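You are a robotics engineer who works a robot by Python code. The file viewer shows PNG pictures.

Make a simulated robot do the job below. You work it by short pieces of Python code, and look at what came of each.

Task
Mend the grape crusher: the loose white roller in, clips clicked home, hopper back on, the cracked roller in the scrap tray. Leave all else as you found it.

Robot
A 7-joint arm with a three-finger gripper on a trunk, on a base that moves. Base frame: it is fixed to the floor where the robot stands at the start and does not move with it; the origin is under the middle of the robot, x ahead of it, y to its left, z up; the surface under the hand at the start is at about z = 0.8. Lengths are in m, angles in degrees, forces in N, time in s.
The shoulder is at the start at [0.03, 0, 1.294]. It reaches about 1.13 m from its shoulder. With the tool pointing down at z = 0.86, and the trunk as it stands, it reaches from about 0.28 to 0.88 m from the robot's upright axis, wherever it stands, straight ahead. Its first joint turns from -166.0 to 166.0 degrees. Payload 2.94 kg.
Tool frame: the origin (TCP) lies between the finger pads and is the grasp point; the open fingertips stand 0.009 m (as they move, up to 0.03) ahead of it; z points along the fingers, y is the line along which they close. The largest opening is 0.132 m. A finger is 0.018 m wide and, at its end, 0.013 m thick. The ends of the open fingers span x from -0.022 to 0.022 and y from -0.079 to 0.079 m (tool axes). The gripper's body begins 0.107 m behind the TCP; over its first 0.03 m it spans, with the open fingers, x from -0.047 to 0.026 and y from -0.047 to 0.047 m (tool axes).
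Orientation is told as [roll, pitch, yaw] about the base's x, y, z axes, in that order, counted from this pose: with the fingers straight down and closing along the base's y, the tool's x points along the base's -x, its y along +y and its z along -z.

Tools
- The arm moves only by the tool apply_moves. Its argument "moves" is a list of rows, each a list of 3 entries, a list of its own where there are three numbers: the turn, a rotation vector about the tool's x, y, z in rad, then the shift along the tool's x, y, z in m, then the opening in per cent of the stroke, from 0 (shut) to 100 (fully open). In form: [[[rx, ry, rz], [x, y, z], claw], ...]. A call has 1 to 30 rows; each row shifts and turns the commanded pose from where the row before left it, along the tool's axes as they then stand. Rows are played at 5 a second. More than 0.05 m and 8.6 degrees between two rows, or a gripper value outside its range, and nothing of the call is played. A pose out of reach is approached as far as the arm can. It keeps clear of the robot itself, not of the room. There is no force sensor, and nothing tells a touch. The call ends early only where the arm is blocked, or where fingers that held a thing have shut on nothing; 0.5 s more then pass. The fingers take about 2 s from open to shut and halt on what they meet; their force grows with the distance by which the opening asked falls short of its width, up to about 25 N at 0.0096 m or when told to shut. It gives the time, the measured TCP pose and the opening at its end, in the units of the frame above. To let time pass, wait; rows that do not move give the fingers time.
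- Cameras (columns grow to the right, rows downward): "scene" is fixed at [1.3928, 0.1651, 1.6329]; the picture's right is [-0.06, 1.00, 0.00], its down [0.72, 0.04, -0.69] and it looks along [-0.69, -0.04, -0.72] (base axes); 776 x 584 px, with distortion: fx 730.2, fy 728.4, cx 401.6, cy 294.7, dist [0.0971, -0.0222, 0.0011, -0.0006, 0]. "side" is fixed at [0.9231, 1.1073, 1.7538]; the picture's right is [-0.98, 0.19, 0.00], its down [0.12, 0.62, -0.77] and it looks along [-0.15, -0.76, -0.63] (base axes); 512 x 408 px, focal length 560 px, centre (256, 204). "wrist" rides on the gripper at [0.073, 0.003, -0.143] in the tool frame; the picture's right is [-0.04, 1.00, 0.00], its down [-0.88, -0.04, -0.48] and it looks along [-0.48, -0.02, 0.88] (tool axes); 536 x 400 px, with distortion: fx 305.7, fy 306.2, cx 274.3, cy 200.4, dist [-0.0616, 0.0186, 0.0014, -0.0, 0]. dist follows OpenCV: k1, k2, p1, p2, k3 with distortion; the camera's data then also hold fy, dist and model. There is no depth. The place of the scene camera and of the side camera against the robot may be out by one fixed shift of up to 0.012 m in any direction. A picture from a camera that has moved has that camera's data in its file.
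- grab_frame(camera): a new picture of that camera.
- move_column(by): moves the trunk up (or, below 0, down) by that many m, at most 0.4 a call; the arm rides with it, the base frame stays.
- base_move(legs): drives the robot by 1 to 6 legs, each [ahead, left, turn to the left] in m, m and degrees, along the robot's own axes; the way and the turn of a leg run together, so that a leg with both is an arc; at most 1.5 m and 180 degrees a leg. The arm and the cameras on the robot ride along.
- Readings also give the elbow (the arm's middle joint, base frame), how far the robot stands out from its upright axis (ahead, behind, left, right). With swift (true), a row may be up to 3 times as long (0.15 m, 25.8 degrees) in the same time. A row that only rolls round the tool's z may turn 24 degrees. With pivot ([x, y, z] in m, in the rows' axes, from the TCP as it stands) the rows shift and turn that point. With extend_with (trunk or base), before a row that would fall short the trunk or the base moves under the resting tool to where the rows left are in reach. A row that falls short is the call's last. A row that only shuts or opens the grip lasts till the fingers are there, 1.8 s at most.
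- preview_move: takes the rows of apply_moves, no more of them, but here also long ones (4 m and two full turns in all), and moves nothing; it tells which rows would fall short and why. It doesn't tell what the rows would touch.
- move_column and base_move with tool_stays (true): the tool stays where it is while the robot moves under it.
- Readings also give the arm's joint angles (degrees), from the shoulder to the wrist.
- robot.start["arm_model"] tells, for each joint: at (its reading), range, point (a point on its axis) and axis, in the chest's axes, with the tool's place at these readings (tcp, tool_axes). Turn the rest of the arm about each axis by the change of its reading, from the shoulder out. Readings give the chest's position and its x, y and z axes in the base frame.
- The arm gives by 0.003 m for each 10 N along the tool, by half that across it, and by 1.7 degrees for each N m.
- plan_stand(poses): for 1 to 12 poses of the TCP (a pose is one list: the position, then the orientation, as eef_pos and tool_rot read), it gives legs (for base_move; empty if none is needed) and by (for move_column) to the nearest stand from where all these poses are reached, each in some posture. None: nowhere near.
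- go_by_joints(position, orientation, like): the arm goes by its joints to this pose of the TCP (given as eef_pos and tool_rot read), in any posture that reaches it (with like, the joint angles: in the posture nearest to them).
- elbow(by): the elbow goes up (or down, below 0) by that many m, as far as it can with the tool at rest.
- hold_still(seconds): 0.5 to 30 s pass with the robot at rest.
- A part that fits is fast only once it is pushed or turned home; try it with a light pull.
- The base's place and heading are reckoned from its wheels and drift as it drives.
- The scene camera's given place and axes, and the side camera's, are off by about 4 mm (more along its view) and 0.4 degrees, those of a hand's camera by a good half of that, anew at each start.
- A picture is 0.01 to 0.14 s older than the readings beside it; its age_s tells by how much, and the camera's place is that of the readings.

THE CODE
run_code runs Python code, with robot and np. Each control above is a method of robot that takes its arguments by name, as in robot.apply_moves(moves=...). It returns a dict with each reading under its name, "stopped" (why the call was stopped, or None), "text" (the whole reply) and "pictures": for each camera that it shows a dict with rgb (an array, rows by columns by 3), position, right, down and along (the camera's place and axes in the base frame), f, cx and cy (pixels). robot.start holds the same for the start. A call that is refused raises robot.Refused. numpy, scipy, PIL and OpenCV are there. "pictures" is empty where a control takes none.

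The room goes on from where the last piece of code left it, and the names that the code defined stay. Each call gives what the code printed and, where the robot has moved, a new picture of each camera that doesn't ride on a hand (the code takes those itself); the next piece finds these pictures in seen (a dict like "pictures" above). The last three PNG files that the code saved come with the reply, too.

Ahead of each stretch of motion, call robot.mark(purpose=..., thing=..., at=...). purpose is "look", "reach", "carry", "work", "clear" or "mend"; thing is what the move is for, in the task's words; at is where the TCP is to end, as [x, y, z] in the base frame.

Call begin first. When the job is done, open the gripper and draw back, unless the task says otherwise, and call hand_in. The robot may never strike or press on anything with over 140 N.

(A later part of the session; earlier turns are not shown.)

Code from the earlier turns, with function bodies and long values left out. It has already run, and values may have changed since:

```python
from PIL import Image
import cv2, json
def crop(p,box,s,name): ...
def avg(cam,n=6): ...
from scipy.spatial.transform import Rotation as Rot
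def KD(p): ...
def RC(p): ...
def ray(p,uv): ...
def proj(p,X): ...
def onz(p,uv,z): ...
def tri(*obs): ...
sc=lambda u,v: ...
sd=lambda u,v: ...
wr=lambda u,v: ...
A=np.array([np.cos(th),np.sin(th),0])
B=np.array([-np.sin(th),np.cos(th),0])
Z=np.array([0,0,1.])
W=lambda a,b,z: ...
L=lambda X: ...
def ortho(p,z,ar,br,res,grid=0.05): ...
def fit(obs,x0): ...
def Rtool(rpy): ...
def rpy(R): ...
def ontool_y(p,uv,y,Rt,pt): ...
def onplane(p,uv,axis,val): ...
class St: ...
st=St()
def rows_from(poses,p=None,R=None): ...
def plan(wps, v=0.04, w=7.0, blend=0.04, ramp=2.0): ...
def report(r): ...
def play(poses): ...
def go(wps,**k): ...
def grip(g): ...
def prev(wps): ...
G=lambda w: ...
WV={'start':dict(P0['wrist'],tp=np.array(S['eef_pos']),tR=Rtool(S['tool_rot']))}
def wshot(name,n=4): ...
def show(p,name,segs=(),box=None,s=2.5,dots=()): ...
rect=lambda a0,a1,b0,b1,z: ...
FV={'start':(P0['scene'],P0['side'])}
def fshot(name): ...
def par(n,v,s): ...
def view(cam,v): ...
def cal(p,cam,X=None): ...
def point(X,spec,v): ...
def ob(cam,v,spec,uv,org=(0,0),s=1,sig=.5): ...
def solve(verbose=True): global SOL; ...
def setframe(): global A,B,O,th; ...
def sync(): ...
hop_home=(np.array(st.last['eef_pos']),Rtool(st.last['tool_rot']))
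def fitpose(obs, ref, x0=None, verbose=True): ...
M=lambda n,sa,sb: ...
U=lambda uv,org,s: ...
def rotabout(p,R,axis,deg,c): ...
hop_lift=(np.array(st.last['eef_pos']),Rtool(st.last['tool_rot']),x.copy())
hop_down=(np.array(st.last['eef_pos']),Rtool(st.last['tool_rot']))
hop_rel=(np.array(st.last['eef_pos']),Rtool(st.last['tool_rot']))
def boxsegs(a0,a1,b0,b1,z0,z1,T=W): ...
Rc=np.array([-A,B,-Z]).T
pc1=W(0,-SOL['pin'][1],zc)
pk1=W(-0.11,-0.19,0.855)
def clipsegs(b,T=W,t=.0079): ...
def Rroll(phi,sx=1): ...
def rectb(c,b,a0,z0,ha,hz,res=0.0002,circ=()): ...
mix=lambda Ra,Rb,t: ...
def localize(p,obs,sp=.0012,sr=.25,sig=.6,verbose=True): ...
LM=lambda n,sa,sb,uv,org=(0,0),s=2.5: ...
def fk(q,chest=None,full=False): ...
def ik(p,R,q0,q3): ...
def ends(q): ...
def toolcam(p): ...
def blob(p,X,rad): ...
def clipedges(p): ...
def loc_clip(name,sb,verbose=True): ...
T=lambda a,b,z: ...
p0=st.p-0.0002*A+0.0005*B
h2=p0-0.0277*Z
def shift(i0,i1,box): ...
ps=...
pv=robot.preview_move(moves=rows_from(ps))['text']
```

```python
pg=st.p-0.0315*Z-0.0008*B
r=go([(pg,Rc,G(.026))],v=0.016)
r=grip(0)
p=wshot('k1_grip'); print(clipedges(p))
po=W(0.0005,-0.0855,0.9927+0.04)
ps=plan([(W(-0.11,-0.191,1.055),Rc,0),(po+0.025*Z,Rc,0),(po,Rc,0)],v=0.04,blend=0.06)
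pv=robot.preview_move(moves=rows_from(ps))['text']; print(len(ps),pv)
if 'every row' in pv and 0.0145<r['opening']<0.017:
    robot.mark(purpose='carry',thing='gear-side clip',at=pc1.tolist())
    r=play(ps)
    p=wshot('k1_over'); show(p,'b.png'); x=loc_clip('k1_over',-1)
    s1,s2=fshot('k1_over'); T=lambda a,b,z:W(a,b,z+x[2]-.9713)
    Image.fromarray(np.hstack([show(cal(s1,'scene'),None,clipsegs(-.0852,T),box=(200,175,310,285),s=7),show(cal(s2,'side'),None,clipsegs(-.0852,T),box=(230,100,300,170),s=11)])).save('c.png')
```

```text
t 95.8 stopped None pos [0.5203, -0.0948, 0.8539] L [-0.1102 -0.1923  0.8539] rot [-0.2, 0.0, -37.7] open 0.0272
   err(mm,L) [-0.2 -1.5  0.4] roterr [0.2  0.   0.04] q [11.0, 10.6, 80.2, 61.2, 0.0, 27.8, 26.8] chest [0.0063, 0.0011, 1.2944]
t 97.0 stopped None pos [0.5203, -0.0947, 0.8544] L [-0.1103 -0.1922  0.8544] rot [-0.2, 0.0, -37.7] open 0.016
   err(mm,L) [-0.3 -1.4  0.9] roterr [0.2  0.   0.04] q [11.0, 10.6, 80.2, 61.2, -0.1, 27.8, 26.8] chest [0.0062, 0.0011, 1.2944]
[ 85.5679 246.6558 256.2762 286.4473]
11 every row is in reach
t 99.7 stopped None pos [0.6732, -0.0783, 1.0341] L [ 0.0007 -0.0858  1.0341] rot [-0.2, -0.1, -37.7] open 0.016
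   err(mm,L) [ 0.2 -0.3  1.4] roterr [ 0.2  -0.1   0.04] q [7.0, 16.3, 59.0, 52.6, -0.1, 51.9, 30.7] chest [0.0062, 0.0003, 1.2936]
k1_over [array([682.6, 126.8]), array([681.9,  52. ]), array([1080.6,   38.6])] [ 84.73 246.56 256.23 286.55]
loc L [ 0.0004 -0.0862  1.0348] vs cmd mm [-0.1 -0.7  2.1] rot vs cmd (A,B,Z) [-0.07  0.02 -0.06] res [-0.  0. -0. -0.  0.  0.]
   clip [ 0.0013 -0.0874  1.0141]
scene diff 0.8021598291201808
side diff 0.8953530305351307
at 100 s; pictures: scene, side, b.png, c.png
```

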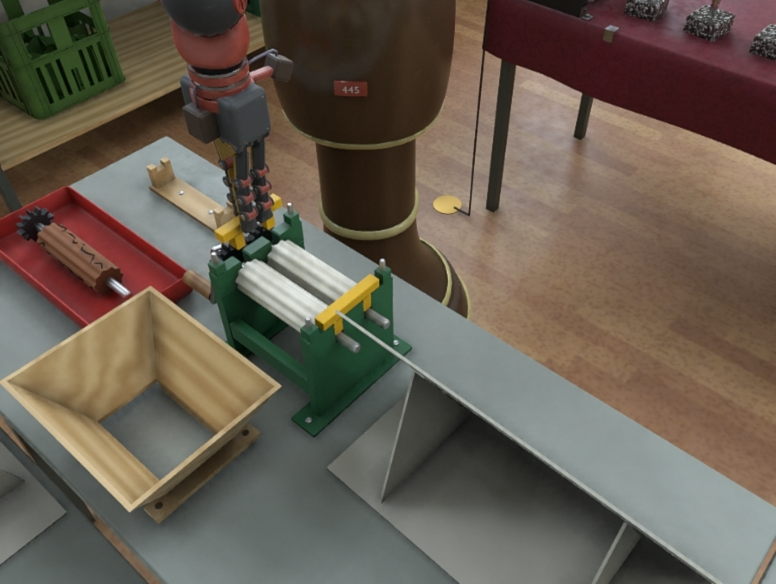

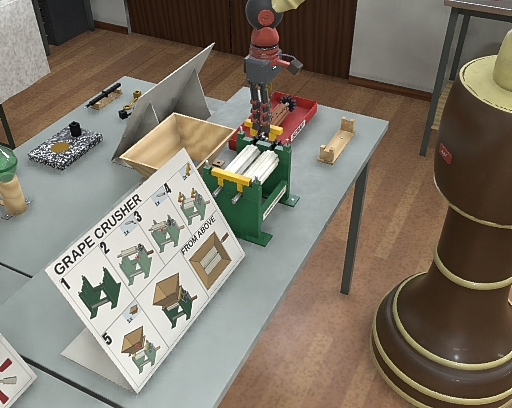

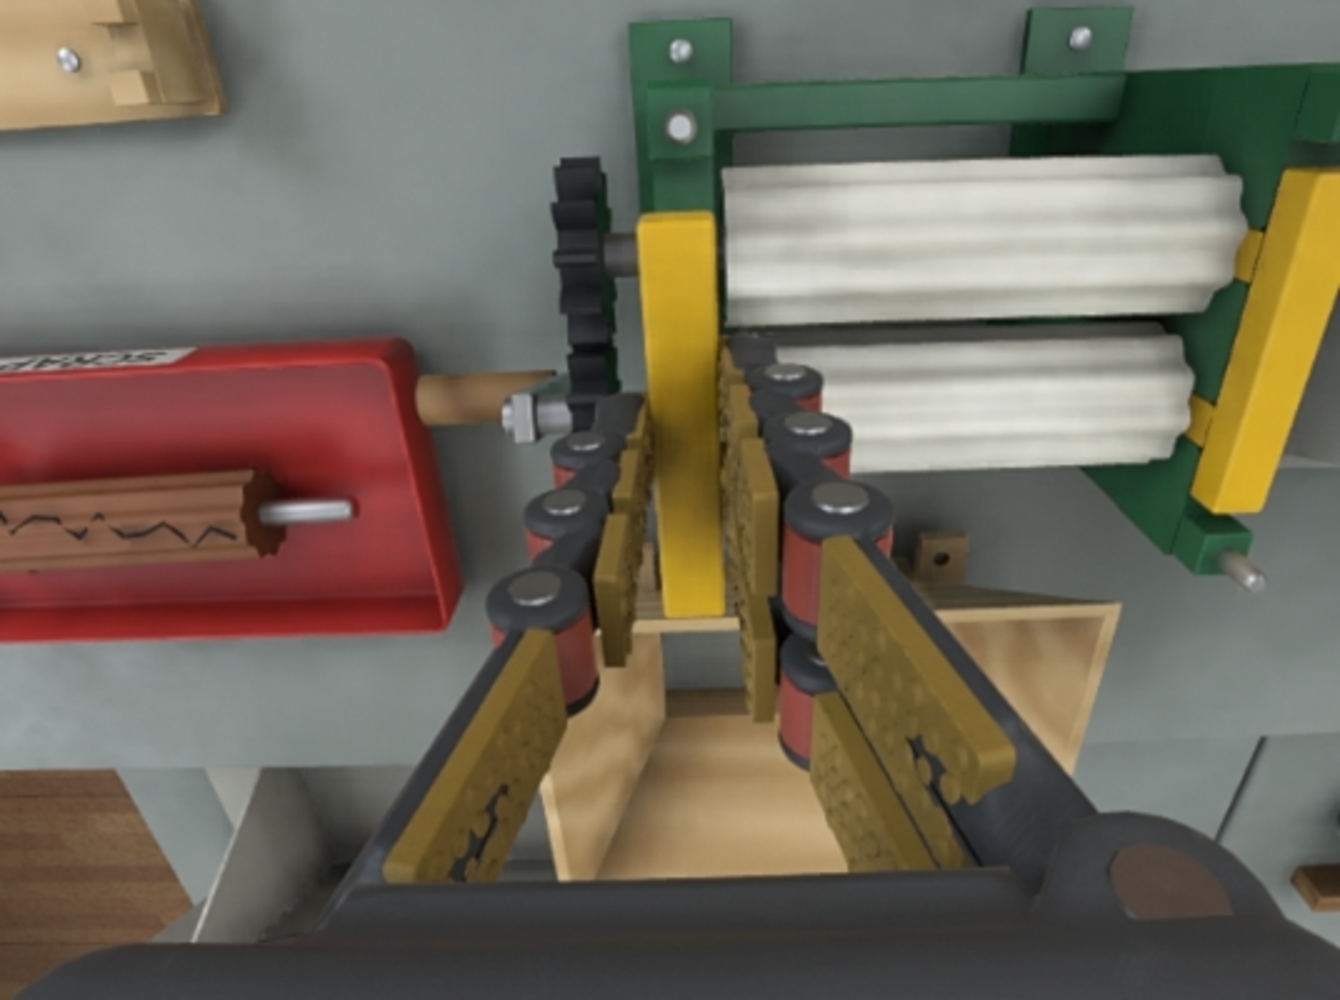

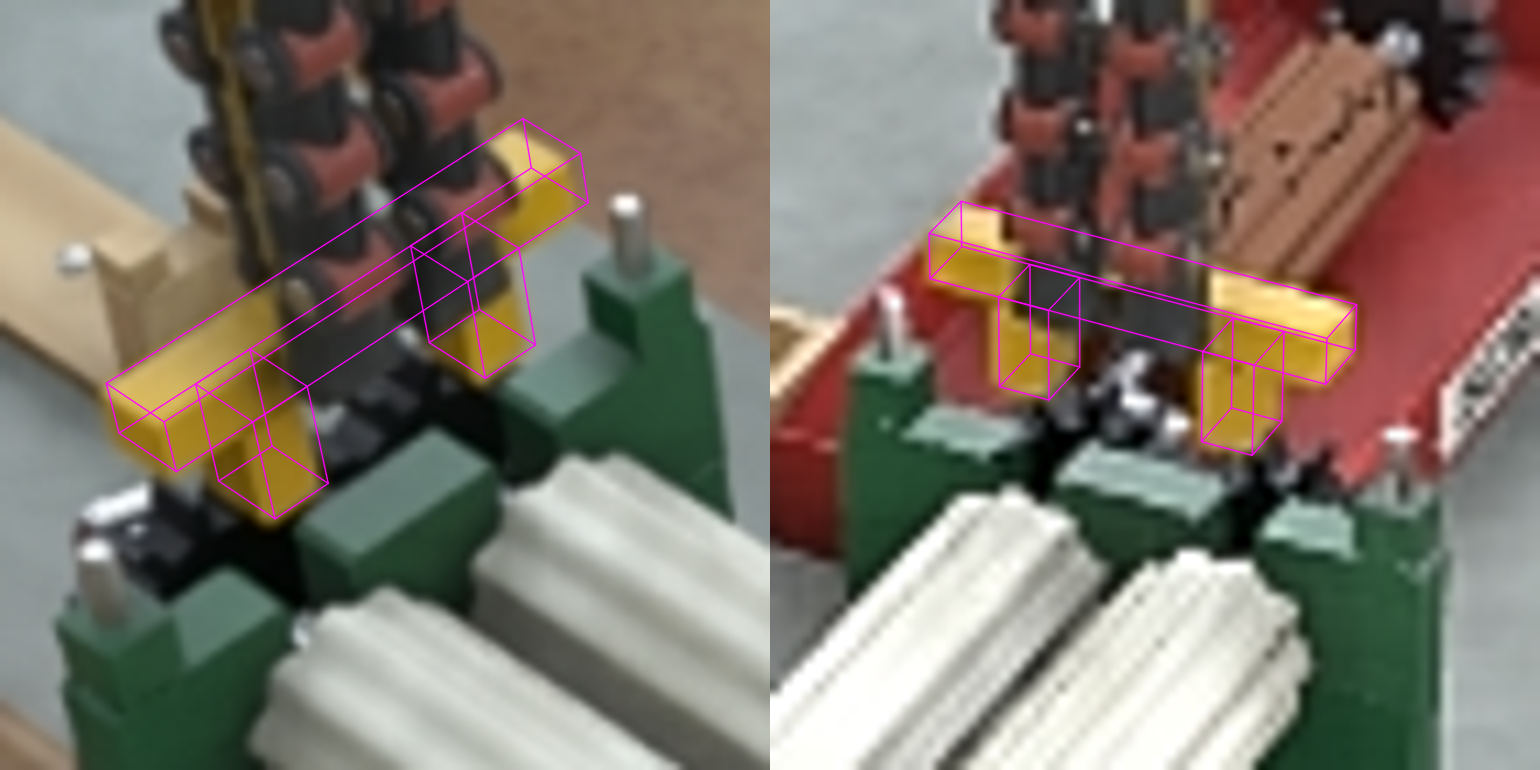

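```python
Rc1=Rot.from_euler('z',.25,degrees=True).as_matrix()@Rc
p0=st.p-0.0003*A+0.0017*B
r=play([(p0-d*Z,Rc1,0) for d in (.004,.011,.015)])
p=wshot('k1_mouth'); x=loc_clip('k1_mouth',-1)
s1,s2=fshot('k1_mouth'); T=lambda a,b,z:W(a,b,z+x[2]-.9713)
Image.fromarray(np.hstack([show(cal(s1,'scene'),None,clipsegs(-.0852,T),box=(200,175,310,285),s=7),show(cal(s2,'side'),None,clipsegs(-.0852,T),box=(230,100,300,170),s=11)])).save('c.png')
```

```text
t 101.0 stopped None pos [0.6743, -0.0758, 1.0179] L [ 0.0001 -0.0831  1.0179] rot [-0.2, 0.0, -37.7] open 0.016
   err(mm,L) [-0.1  0.7  0.2] roterr [0.2  0.   0.29] q [6.8, 17.7, 59.2, 52.2, -0.1, 50.6, 31.0] chest [0.0066, 0.0003, 1.2936]
k1_mouth [array([670.2, 135.1]), array([675.6,  53.1]), array([1091.9,   38. ])] [ 84.75 246.77 256.3  286.48]
loc L [-0.0019 -0.084   1.0195] vs cmd mm [-2.1 -0.2  1.8] rot vs cmd (A,B,Z) [-0.05  0.09 -0.33] res [-0.  -0.  -0.1 -0.   0.1  0. ]
   clip [ 0.0004 -0.0848  0.9985]
scene diff 0.8021657134114767
side diff 0.8941147748161765
at 101 s; pictures: scene, side, c.png
```

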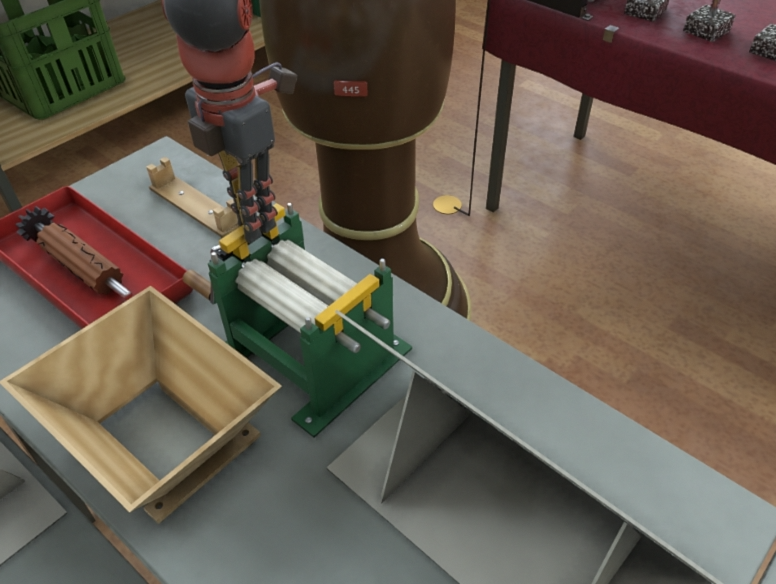

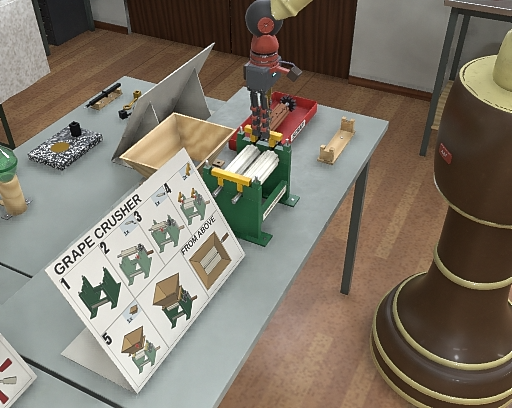

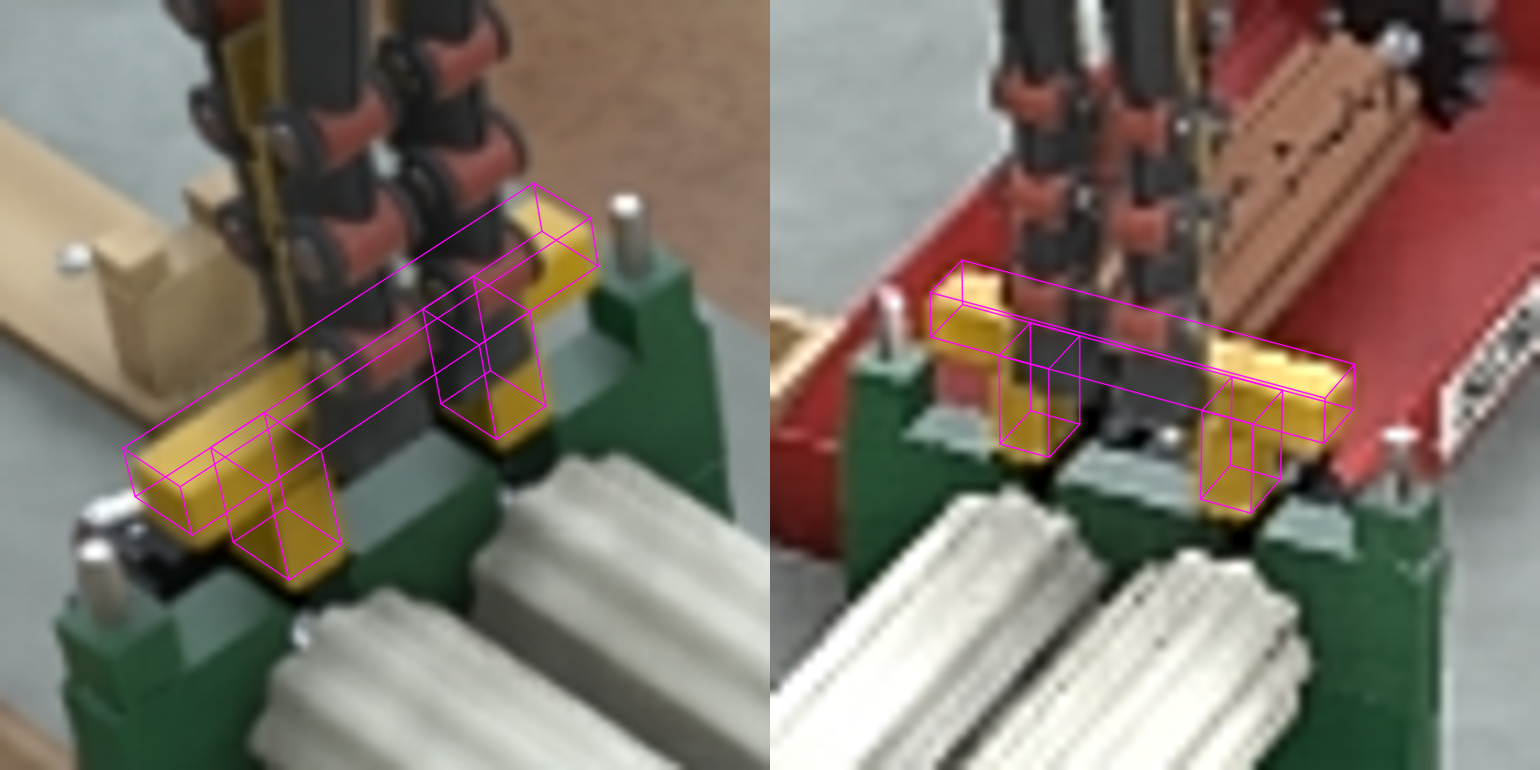

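```python
p0=st.p-0.0001*A-0.0006*B
robot.mark(purpose='work',thing='gear-side clip',at=(p0-0.026*Z).tolist())
r=play([(p0-d*Z,Rc1,0) for d in (.003,.007,.013,.019,.024,.028,.031,.0325)])
p=wshot('k1_press'); x=loc_clip('k1_press',-1)
s1,s2=fshot('k1_press')
Image.fromarray(np.hstack([show(WV[k],None,box=(215,30,335,290),s=4) for k in('c1_grip','k1_press')])).save('a.png')
Image.fromarray(np.vstack([np.hstack([show(FV[k][0],None,box=(200,190,310,290),s=6) for k in('c1_in','k1_press')]),np.hstack([show(FV[k][1],None,box=(232,115,298,170),s=10) for k in('c1_in','k1_press')])])).save('c.png')
```

```text
t 102.7 stopped None pos [0.6727, -0.0771, 0.9925] L [-0.0004 -0.0851  0.9925] rot [-0.4, 0.0, -37.7] open 0.016
   err(mm,L) [-0.5 -0.7  7.3] roterr [0.4  0.   0.29] q [6.7, 20.7, 59.3, 51.0, -0.3, 49.0, 31.2] chest [0.0037, -0.0004, 1.2935]
k1_press [array([673. , 143.8]), array([679.6,  51.4]), array([1128.3,   37.6])] [ 87.41 247.31 256.3  286.51]
loc L [ 0.0001 -0.0852  0.9942] vs cmd mm [ 0.  -0.8  9. ] rot vs cmd (A,B,Z) [-0.27  0.14 -0.12] res [ 0.   0.  -0.1  0.   0.1 -0. ]
   clip [ 0.0016 -0.0858  0.9715]
scene diff 0.8028681506849316
side diff 0.8932148054534313
at 103 s; pictures: scene, side, a.png, c.png
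```

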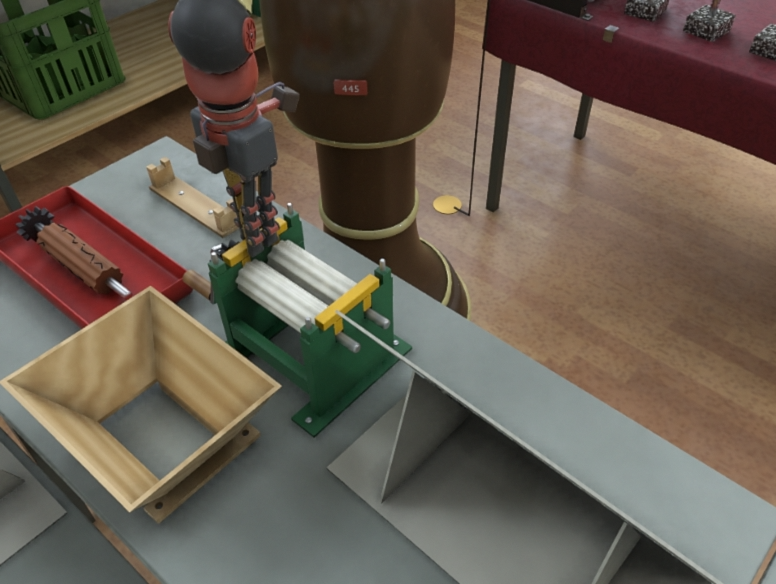

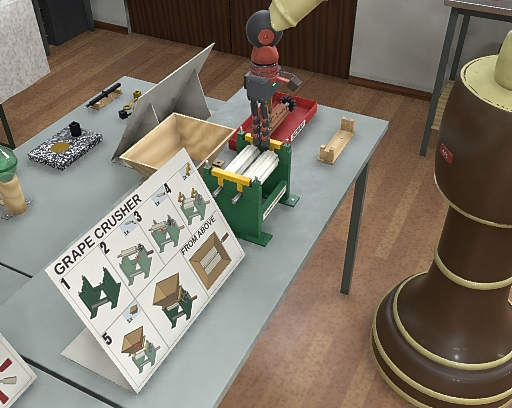

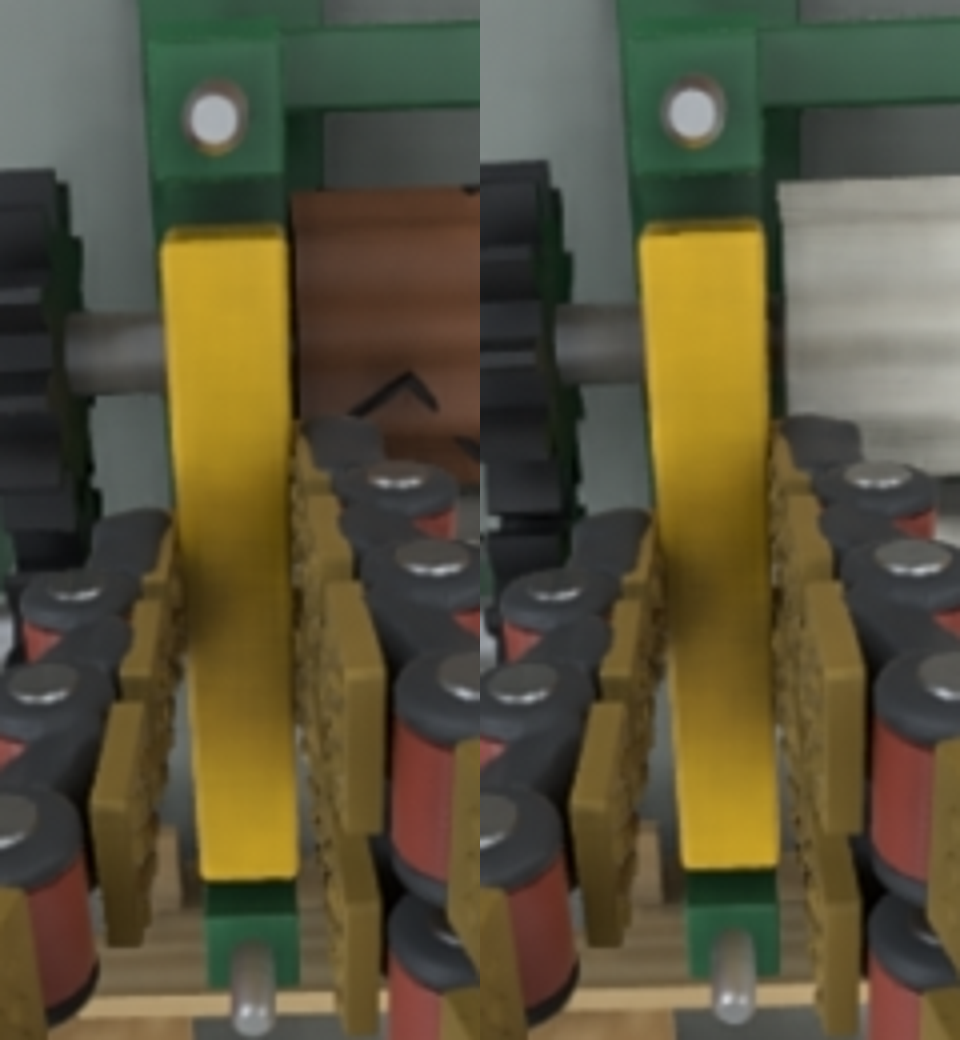

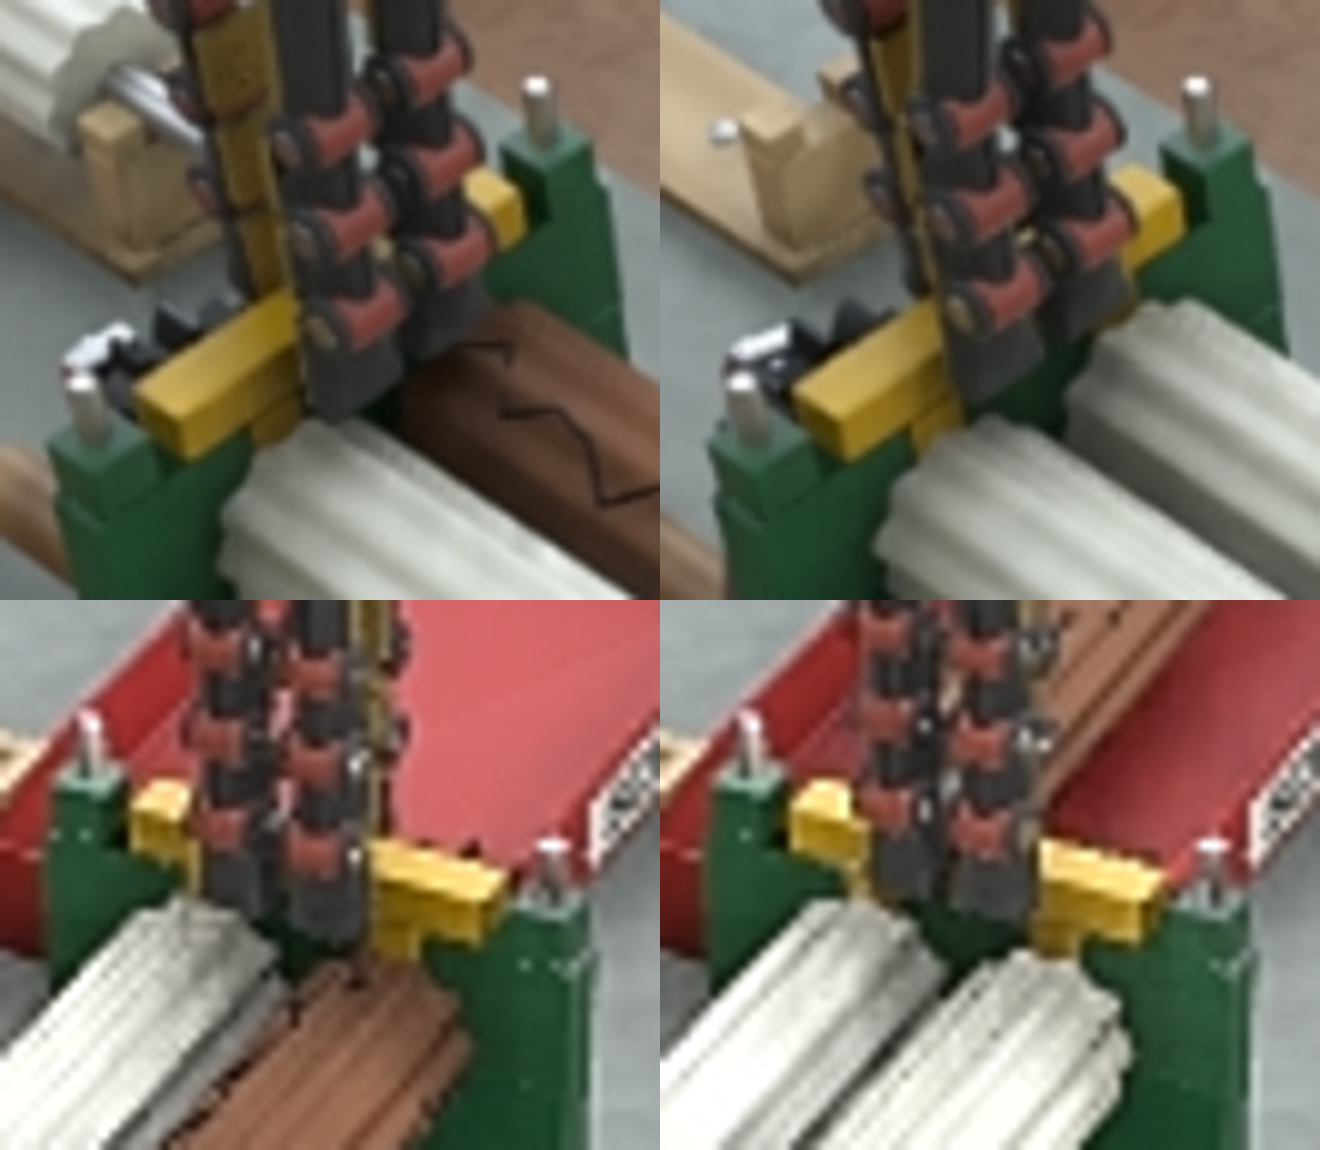

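```python
r=play([(st.p+0.005*Z,Rc1,0),(st.p+0.008*Z,Rc1,0),(st.p+0.0094*Z,Rc1,0)])
p=wshot('k1_pull'); x=loc_clip('k1_pull',-1)
s1,s2=fshot('k1_pull')
print(shift(FV['k1_press'][0],s1,(218,240,250,270)),shift(FV['k1_press'][1],s2,(268,136,286,152)))
# hopper pose on the table: unchanged since release?
d=np.abs(FV['hop_rel'][0]['rgb'].astype(int)-s1['rgb']).max(2)[270:540,0:300]
Image.fromarray(np.clip(d*4,0,255).astype(np.uint8)).resize((900,810)).save('a.png')
print(L(hop_rel[0]),rpy(hop_rel[1]),L(hop_down[0]))
Image.fromarray(np.hstack([show(WV[k],None,box=(200,0,536,360),s=2.2) for k in('hop_in','hop_rel')])).save('b.png')
```

```text
t 103.4 stopped None pos [0.6727, -0.0771, 0.9925] L [-0.0004 -0.0851  0.9925] rot [-0.4, 0.1, -37.7] open 0.016
   err(mm,L) [-0.5 -0.7 -2.1] roterr [0.4  0.1  0.29] q [6.7, 20.2, 59.4, 51.5, -0.3, 48.8, 31.2] chest [0.0052, 0.0001, 1.2938]
k1_pull [array([672.9, 143.9]), array([680.2,  51.8]), array([1128.5,   38. ])] [ 87.39 247.32 256.26 286.51]
loc L [ 0.0001 -0.0851  0.9946] vs cmd mm [-0.  -0.7 -0. ] rot vs cmd (A,B,Z) [-0.31  0.26 -0.12] res [ 0.   0.  -0.1  0.   0.1 -0. ]
   clip [ 0.0015 -0.0858  0.9718]
scene diff 0.8017538130207598
side diff 0.8927775862949346
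(array([-0.02, -0.  ], dtype=float32), 1.0) (array([ 0.01, -0.01], dtype=float32), 0.999)
[ 0.2233 -0.1479  0.8893] [ 28.4   0.3 -37.6] [ 0.2233 -0.1487  0.8936]
at 103 s; pictures: scene, side, a.png, b.png
```

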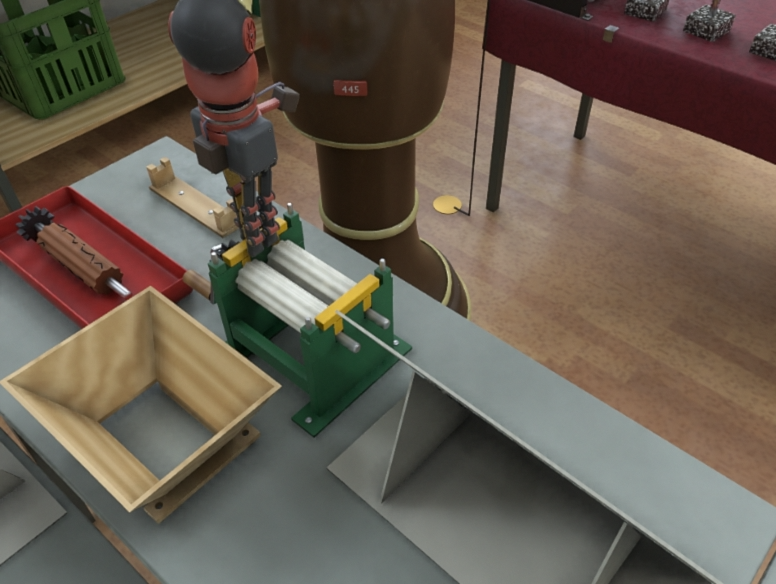

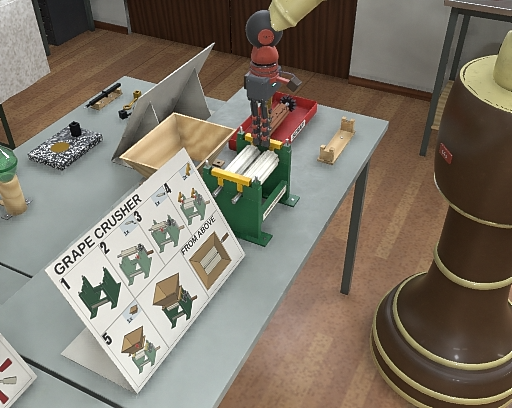

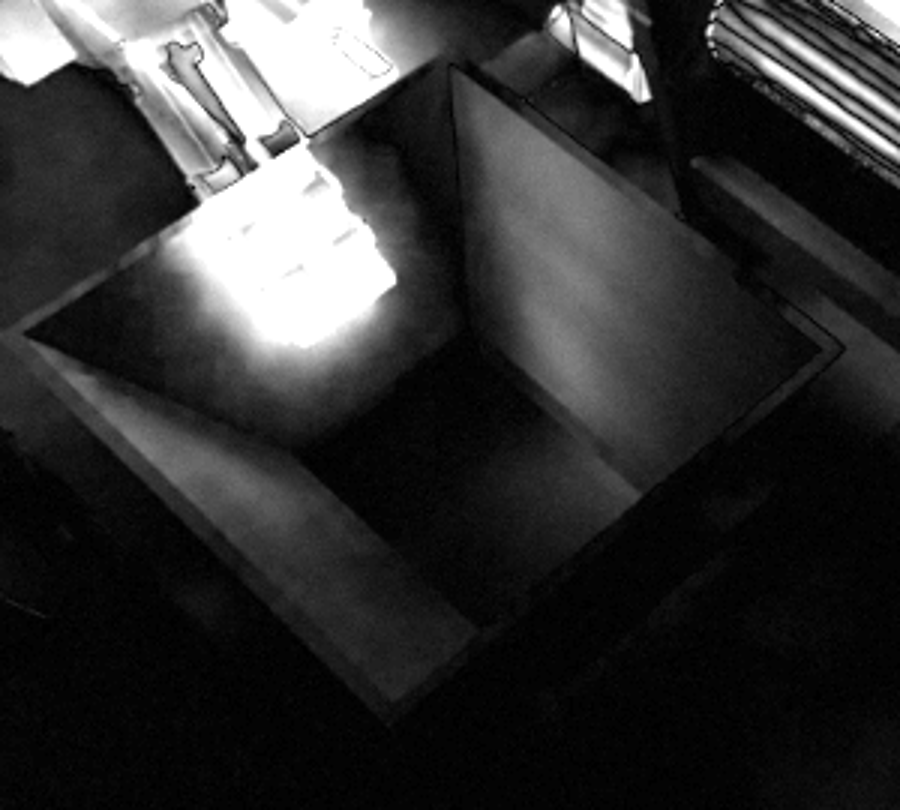

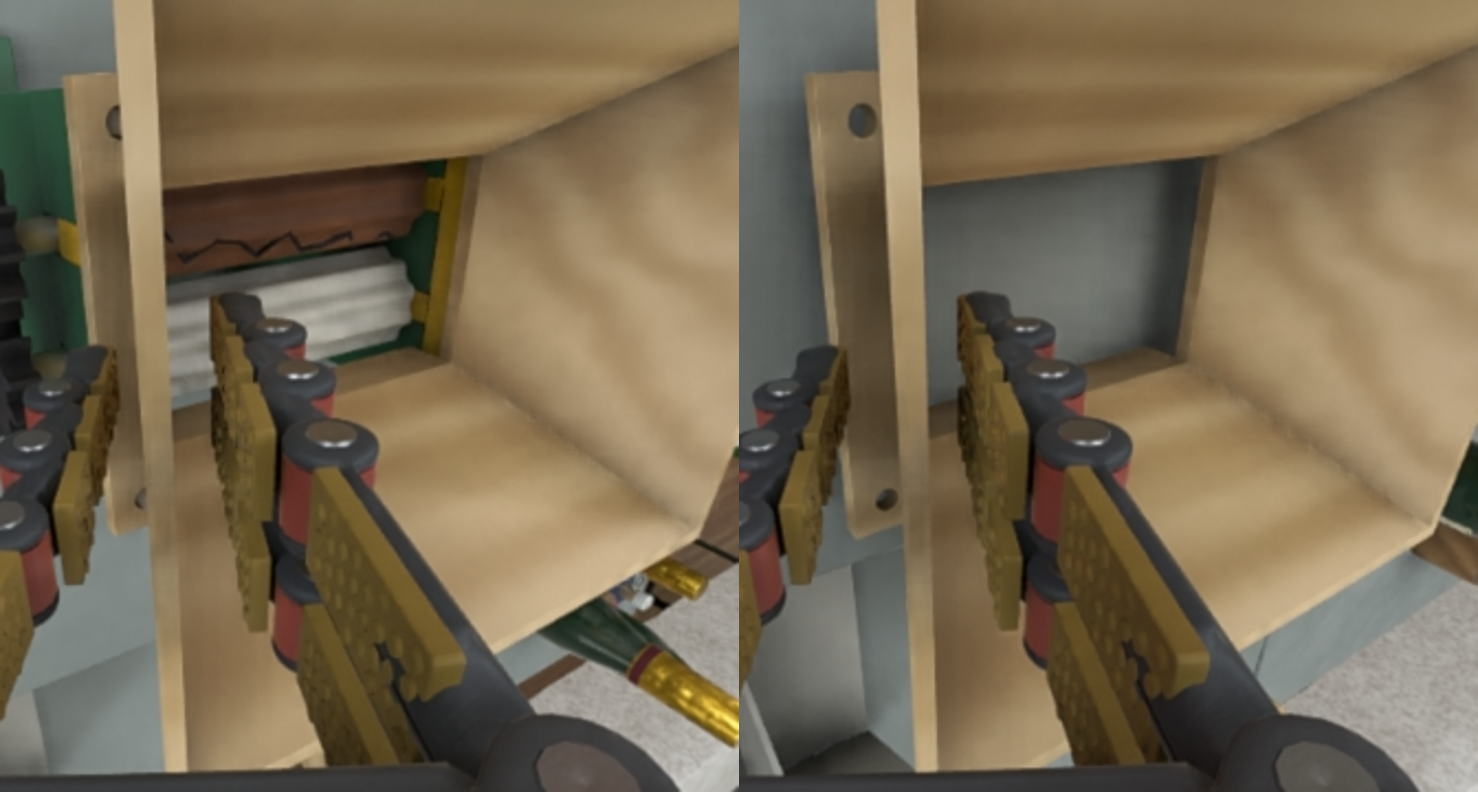

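```python
robot.mark(purpose='clear',thing='gear-side clip',at=W(0,-0.085,1.05).tolist())
r=grip(G(.03))
p=wshot('k1_rel')
sl_=np.radians(28.5); zt=np.sin(sl_)*B-np.cos(sl_)*Z; Rh=np.array([-A,np.cross(zt,-A),zt]).T
pg=W(.2235,-.1485,.8925)
ps=plan([(W(0,-0.085,1.06),Rc,G(.03)),(W(0.11,-0.135,1.06),mix(Rc,Rh,.45),G(.034)),(pg-0.11*zt,Rh,G(.036)),(pg-0.075*zt,Rh,G(.036))],v=0.04,blend=0.03)
pv=robot.preview_move(moves=rows_from(ps+[(pg-.04*zt,Rh,20),(pg,Rh,20)]))['text']; print(len(ps),pv)
if 'every row' in pv:
    robot.mark(purpose='reach',thing='hopper',at=pg.tolist())
    r=play(ps)
    p=wshot('h_pre'); show(cal(p,'wrist'),'a.png',[[p['tp']+p['tR']@[x_,0,.042] for x_ in(-.1,.1)]])
    s1,s2=fshot('h_pre')
    Image.fromarray(np.hstack([show(FV[k][0],None,box=(200,190,310,290),s=6) for k in('hop_down','h_pre')])).save('c.png')
```

```text
t 104.9 stopped None pos [0.6737, -0.0765, 0.9939] L [ 0.     -0.084   0.9939] rot [-0.4, 0.1, -37.2] open 0.0301
   err(mm,L) [-0.1  0.4 -0.7] roterr [ 0.4   0.1  -0.21] q [6.7, 18.3, 63.6, 47.7, -0.3, 50.3, 30.7] chest [0.0076, 0.0007, 1.2932]
11 every row is in reach
t 108.5 stopped None pos [0.7907, -0.2938, 0.9607] L [ 0.2254 -0.1846  0.9607] rot [28.6, 0.0, -37.7] open 0.0375
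   err(mm,L) [ 1.9 -0.3  2.3] roterr [-0.1  -0.02  0.03] q [30.2, 53.4, 41.9, 23.8, 33.0, 61.0, -9.0] chest [0.0078, -0.0033, 1.2948]
scene diff 0.8032954973403004
side diff 0.8918967652165033
at 108 s; pictures: scene, side, a.png, c.png
```

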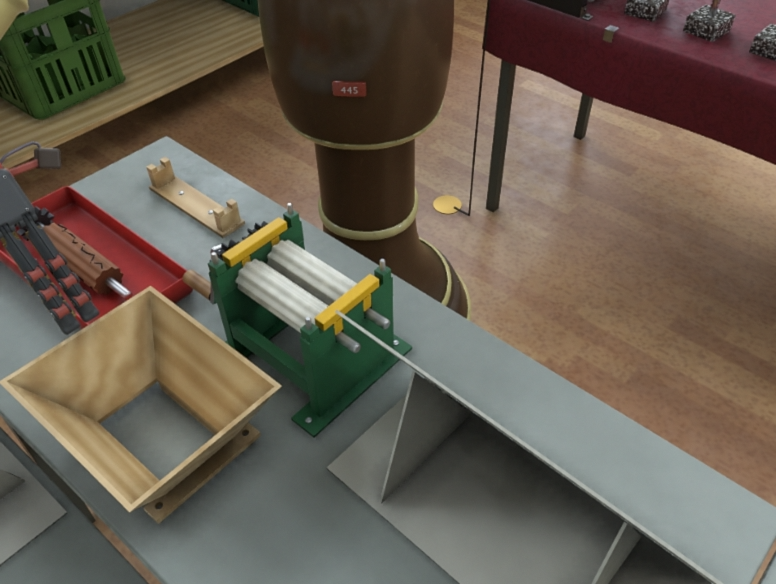

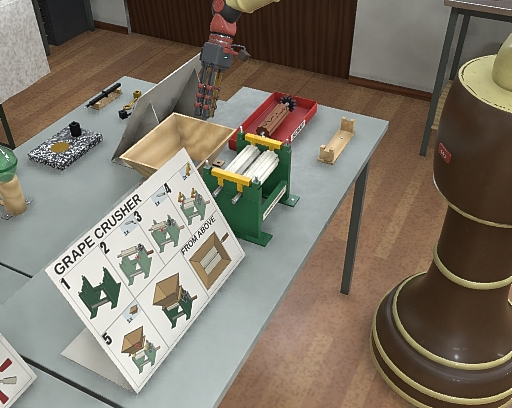

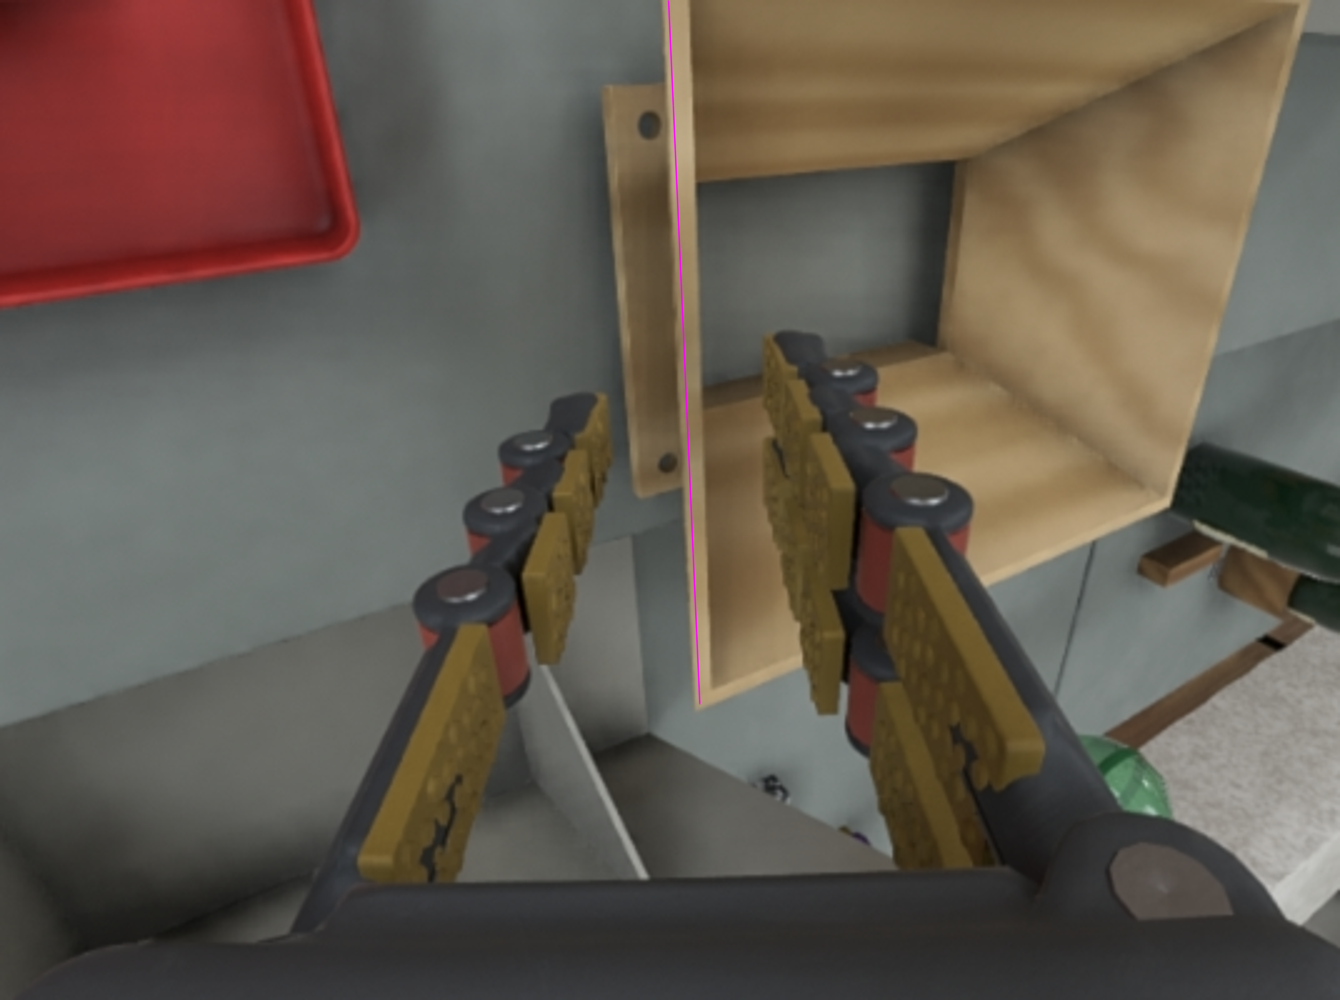

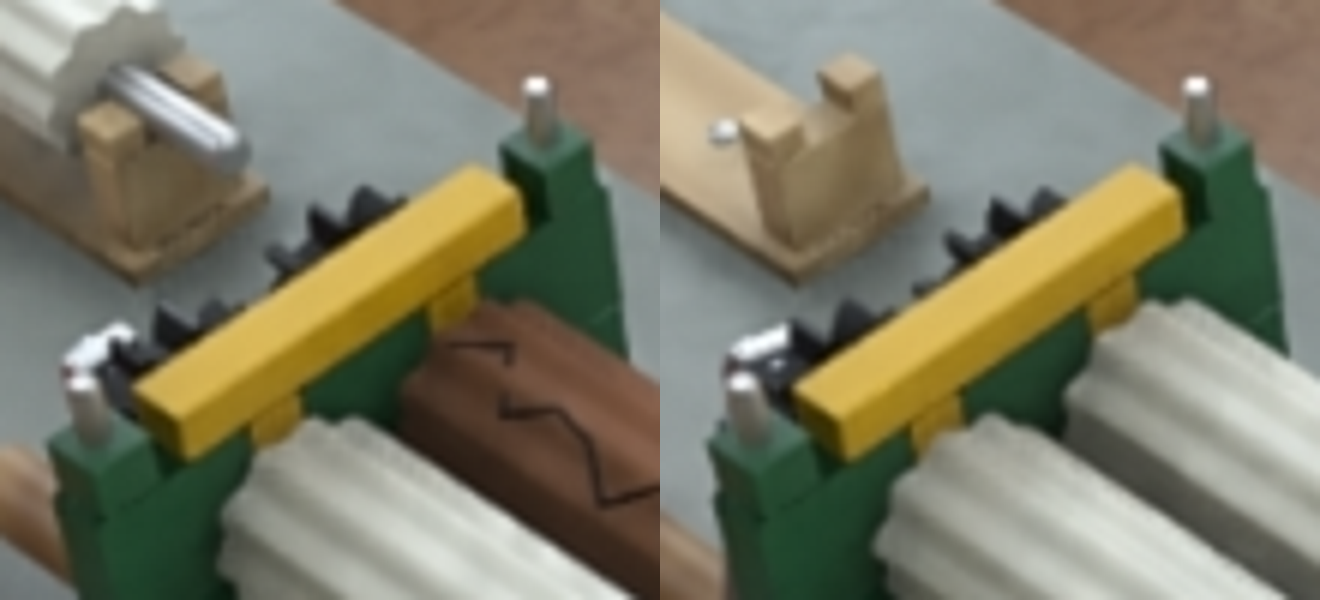

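```python
pg2=pg+0.0015*Rh[:,1]
r=go([(pg2,Rh,G(.022))],v=0.028); print(r['text'])
if 'out of reach' not in r['text'] and not r['stopped']:
    r=grip(0)
p=wshot('h_grip')
Image.fromarray(np.hstack([show(WV[k],None,box=(200,0,536,360),s=2.2) for k in('hop_lift','h_grip')])).save('b.png')
print(L(hop_lift[0]),rpy(hop_lift[1]),L(hop_home[0]))
```

```text
t 110.2 stopped None pos [0.8122, -0.2646, 0.8931] L [ 0.2246 -0.1483  0.8931] rot [28.5, -0.1, -37.4] open 0.0237
   err(mm,L) [ 1.1 -1.1 -0.1] roterr [-0.    0.04 -0.28] q [27.6, 63.2, 39.3, 17.8, 33.4, 58.7, -7.7] chest [0.0081, -0.003, 1.2948]
time: 110.2
eef_pos: [0.8122, -0.2646, 0.8931]
tool_rot: [28.5, -0.1, -37.4]
opening: 0.0237
joint angles: [27.6, 63.2, 39.3, 17.8, 33.4, 58.7, -7.7]
elbow: [0.3927, -0.19, 1.3051]
joints allow a turn about the tool's z of: [180.0, -170.0]
trunk travel left (down, up): [-0.359, 0.181]
robot x, y, heading: [0.0048, -0.0073, -0.1]
stands out: [0.851, 0.27, 0.278, 0.433]
chest position: [0.0081, -0.003, 1.2948]
chest axes: [[1.0, 0.0001, -0.0065], [0.0, 1.0, 0.0019], [0.0065, -0.0019, 1.0]]
t 111.4 stopped None pos [0.8131, -0.2654, 0.8931] L [ 0.2258 -0.1484  0.8931] rot [28.3, 0.0, -37.6] open 0.0054
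   err(mm,L) [ 2.3 -1.2 -0.1] roterr [ 0.2   0.03 -0.05] q [27.6, 63.2, 39.1, 17.9, 33.1, 58.8, -7.4] chest [0.0083, -0.0028, 1.2948]
[-0.001  -0.1072  1.1045] [ 27.    0.2 -37.8] [-0.0019 -0.1084  1.0498]
at 111 s; pictures: scene, side, b.png
```

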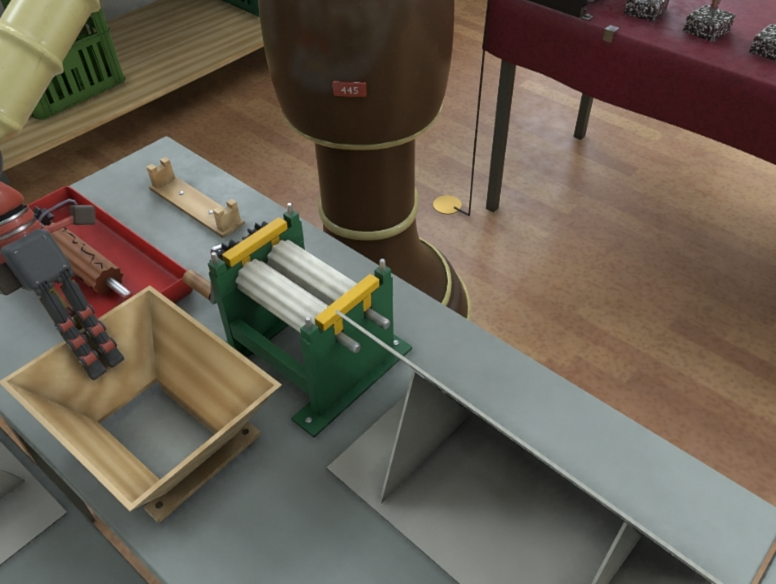

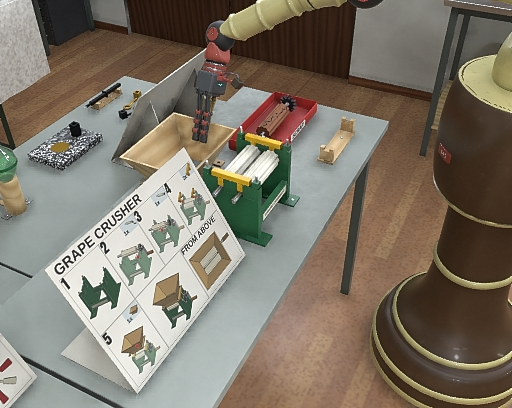

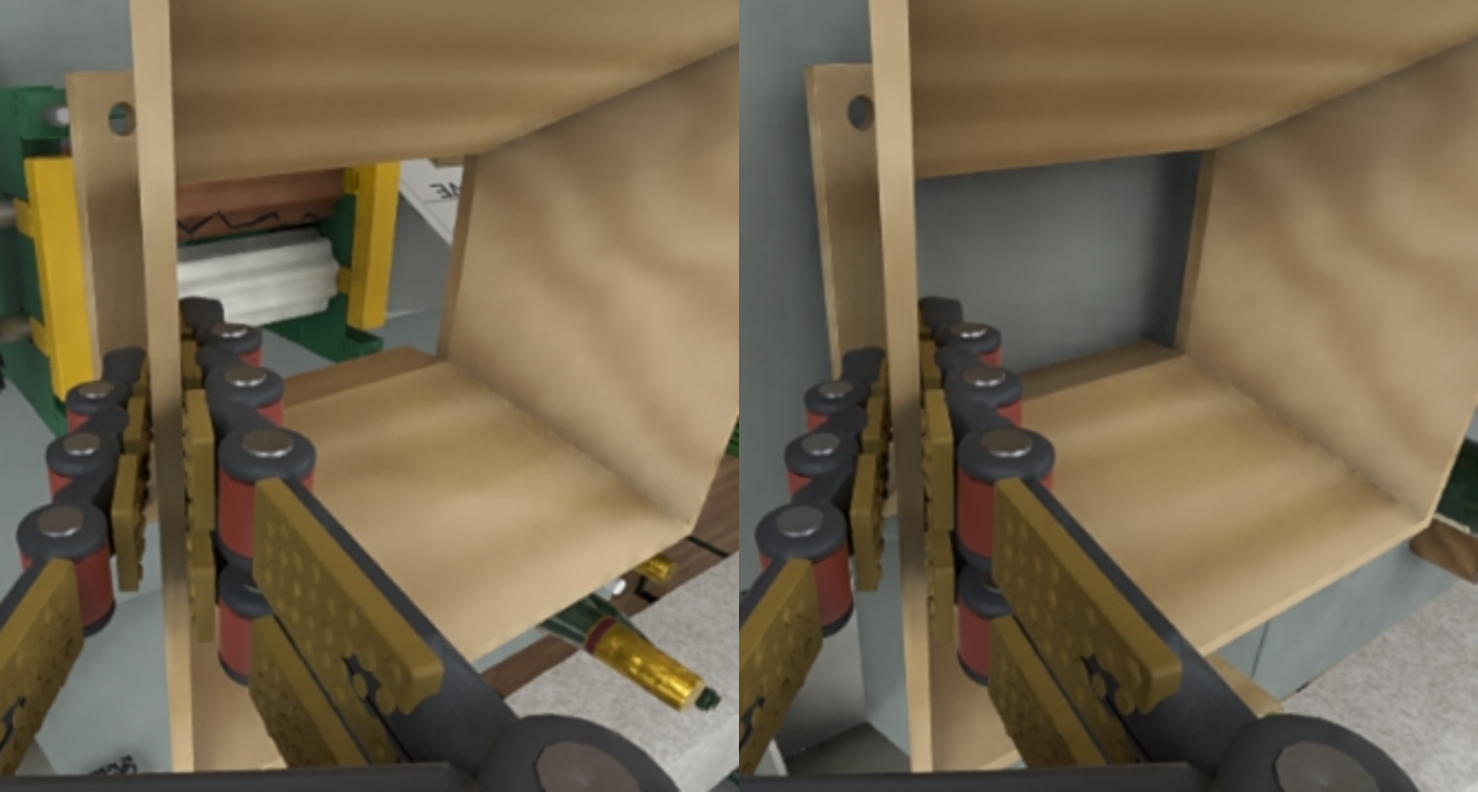

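```python
phome=W(-0.0003,-0.110,1.049); l0=L(st.p)
ps=plan([(W(l0[0],l0[1]+.004,1.113),Rh,0),(phome+0.062*Z,Rh,0),(phome+0.034*Z,Rh,0)],v=0.035,blend=0.05,ramp=3)
pv=robot.preview_move(moves=rows_from(ps+[(phome,Rh,0)]))['text']; print(len(ps),pv)
if 'every row' in pv:
    robot.mark(purpose='carry',thing='hopper',at=phome.tolist())
    r=play(ps)
    p=wshot('h_over'); show(p,'a.png')
    s1,s2=fshot('h_over')
    def hopsegs(dz):
        t=np.linspace(0,2*np.pi,17); m=SOL['rimo']; f=SOL['flo']
        return [rect(-m[0],m[0],-m[1],m[1],m[2]+dz)]+[[W(i*.0651+.0055*np.cos(u),j*.0852+.0055*np.sin(u),f[2]+dz) for u in t] for i in(1,-1) for j in(1,-1)]
    show(cal(s1,'scene'),'b.png',hopsegs(.034),box=(130,85,445,345),s=4.5);show(cal(s2,'side'),'c.png',hopsegs(.034),box=(170,65,325,205),s=8);
```

```text
16 every row is in reach
t 115.8 stopped None pos [0.6592, -0.0959, 1.0839] L [ 0.0004 -0.1083  1.0839] rot [28.5, 0.1, -37.5] open 0.0054
   err(mm,L) [0.7 1.7 0.9] roterr [ 0.    0.17 -0.09] q [20.0, 0.8, 71.4, 56.0, 37.4, 48.8, -6.9] chest [0.0071, -0.0003, 1.2936]
scene diff 0.801592730546533
side diff 0.8950386795343137
at 116 s; pictures: scene, side, a.png, b.png, c.png
```

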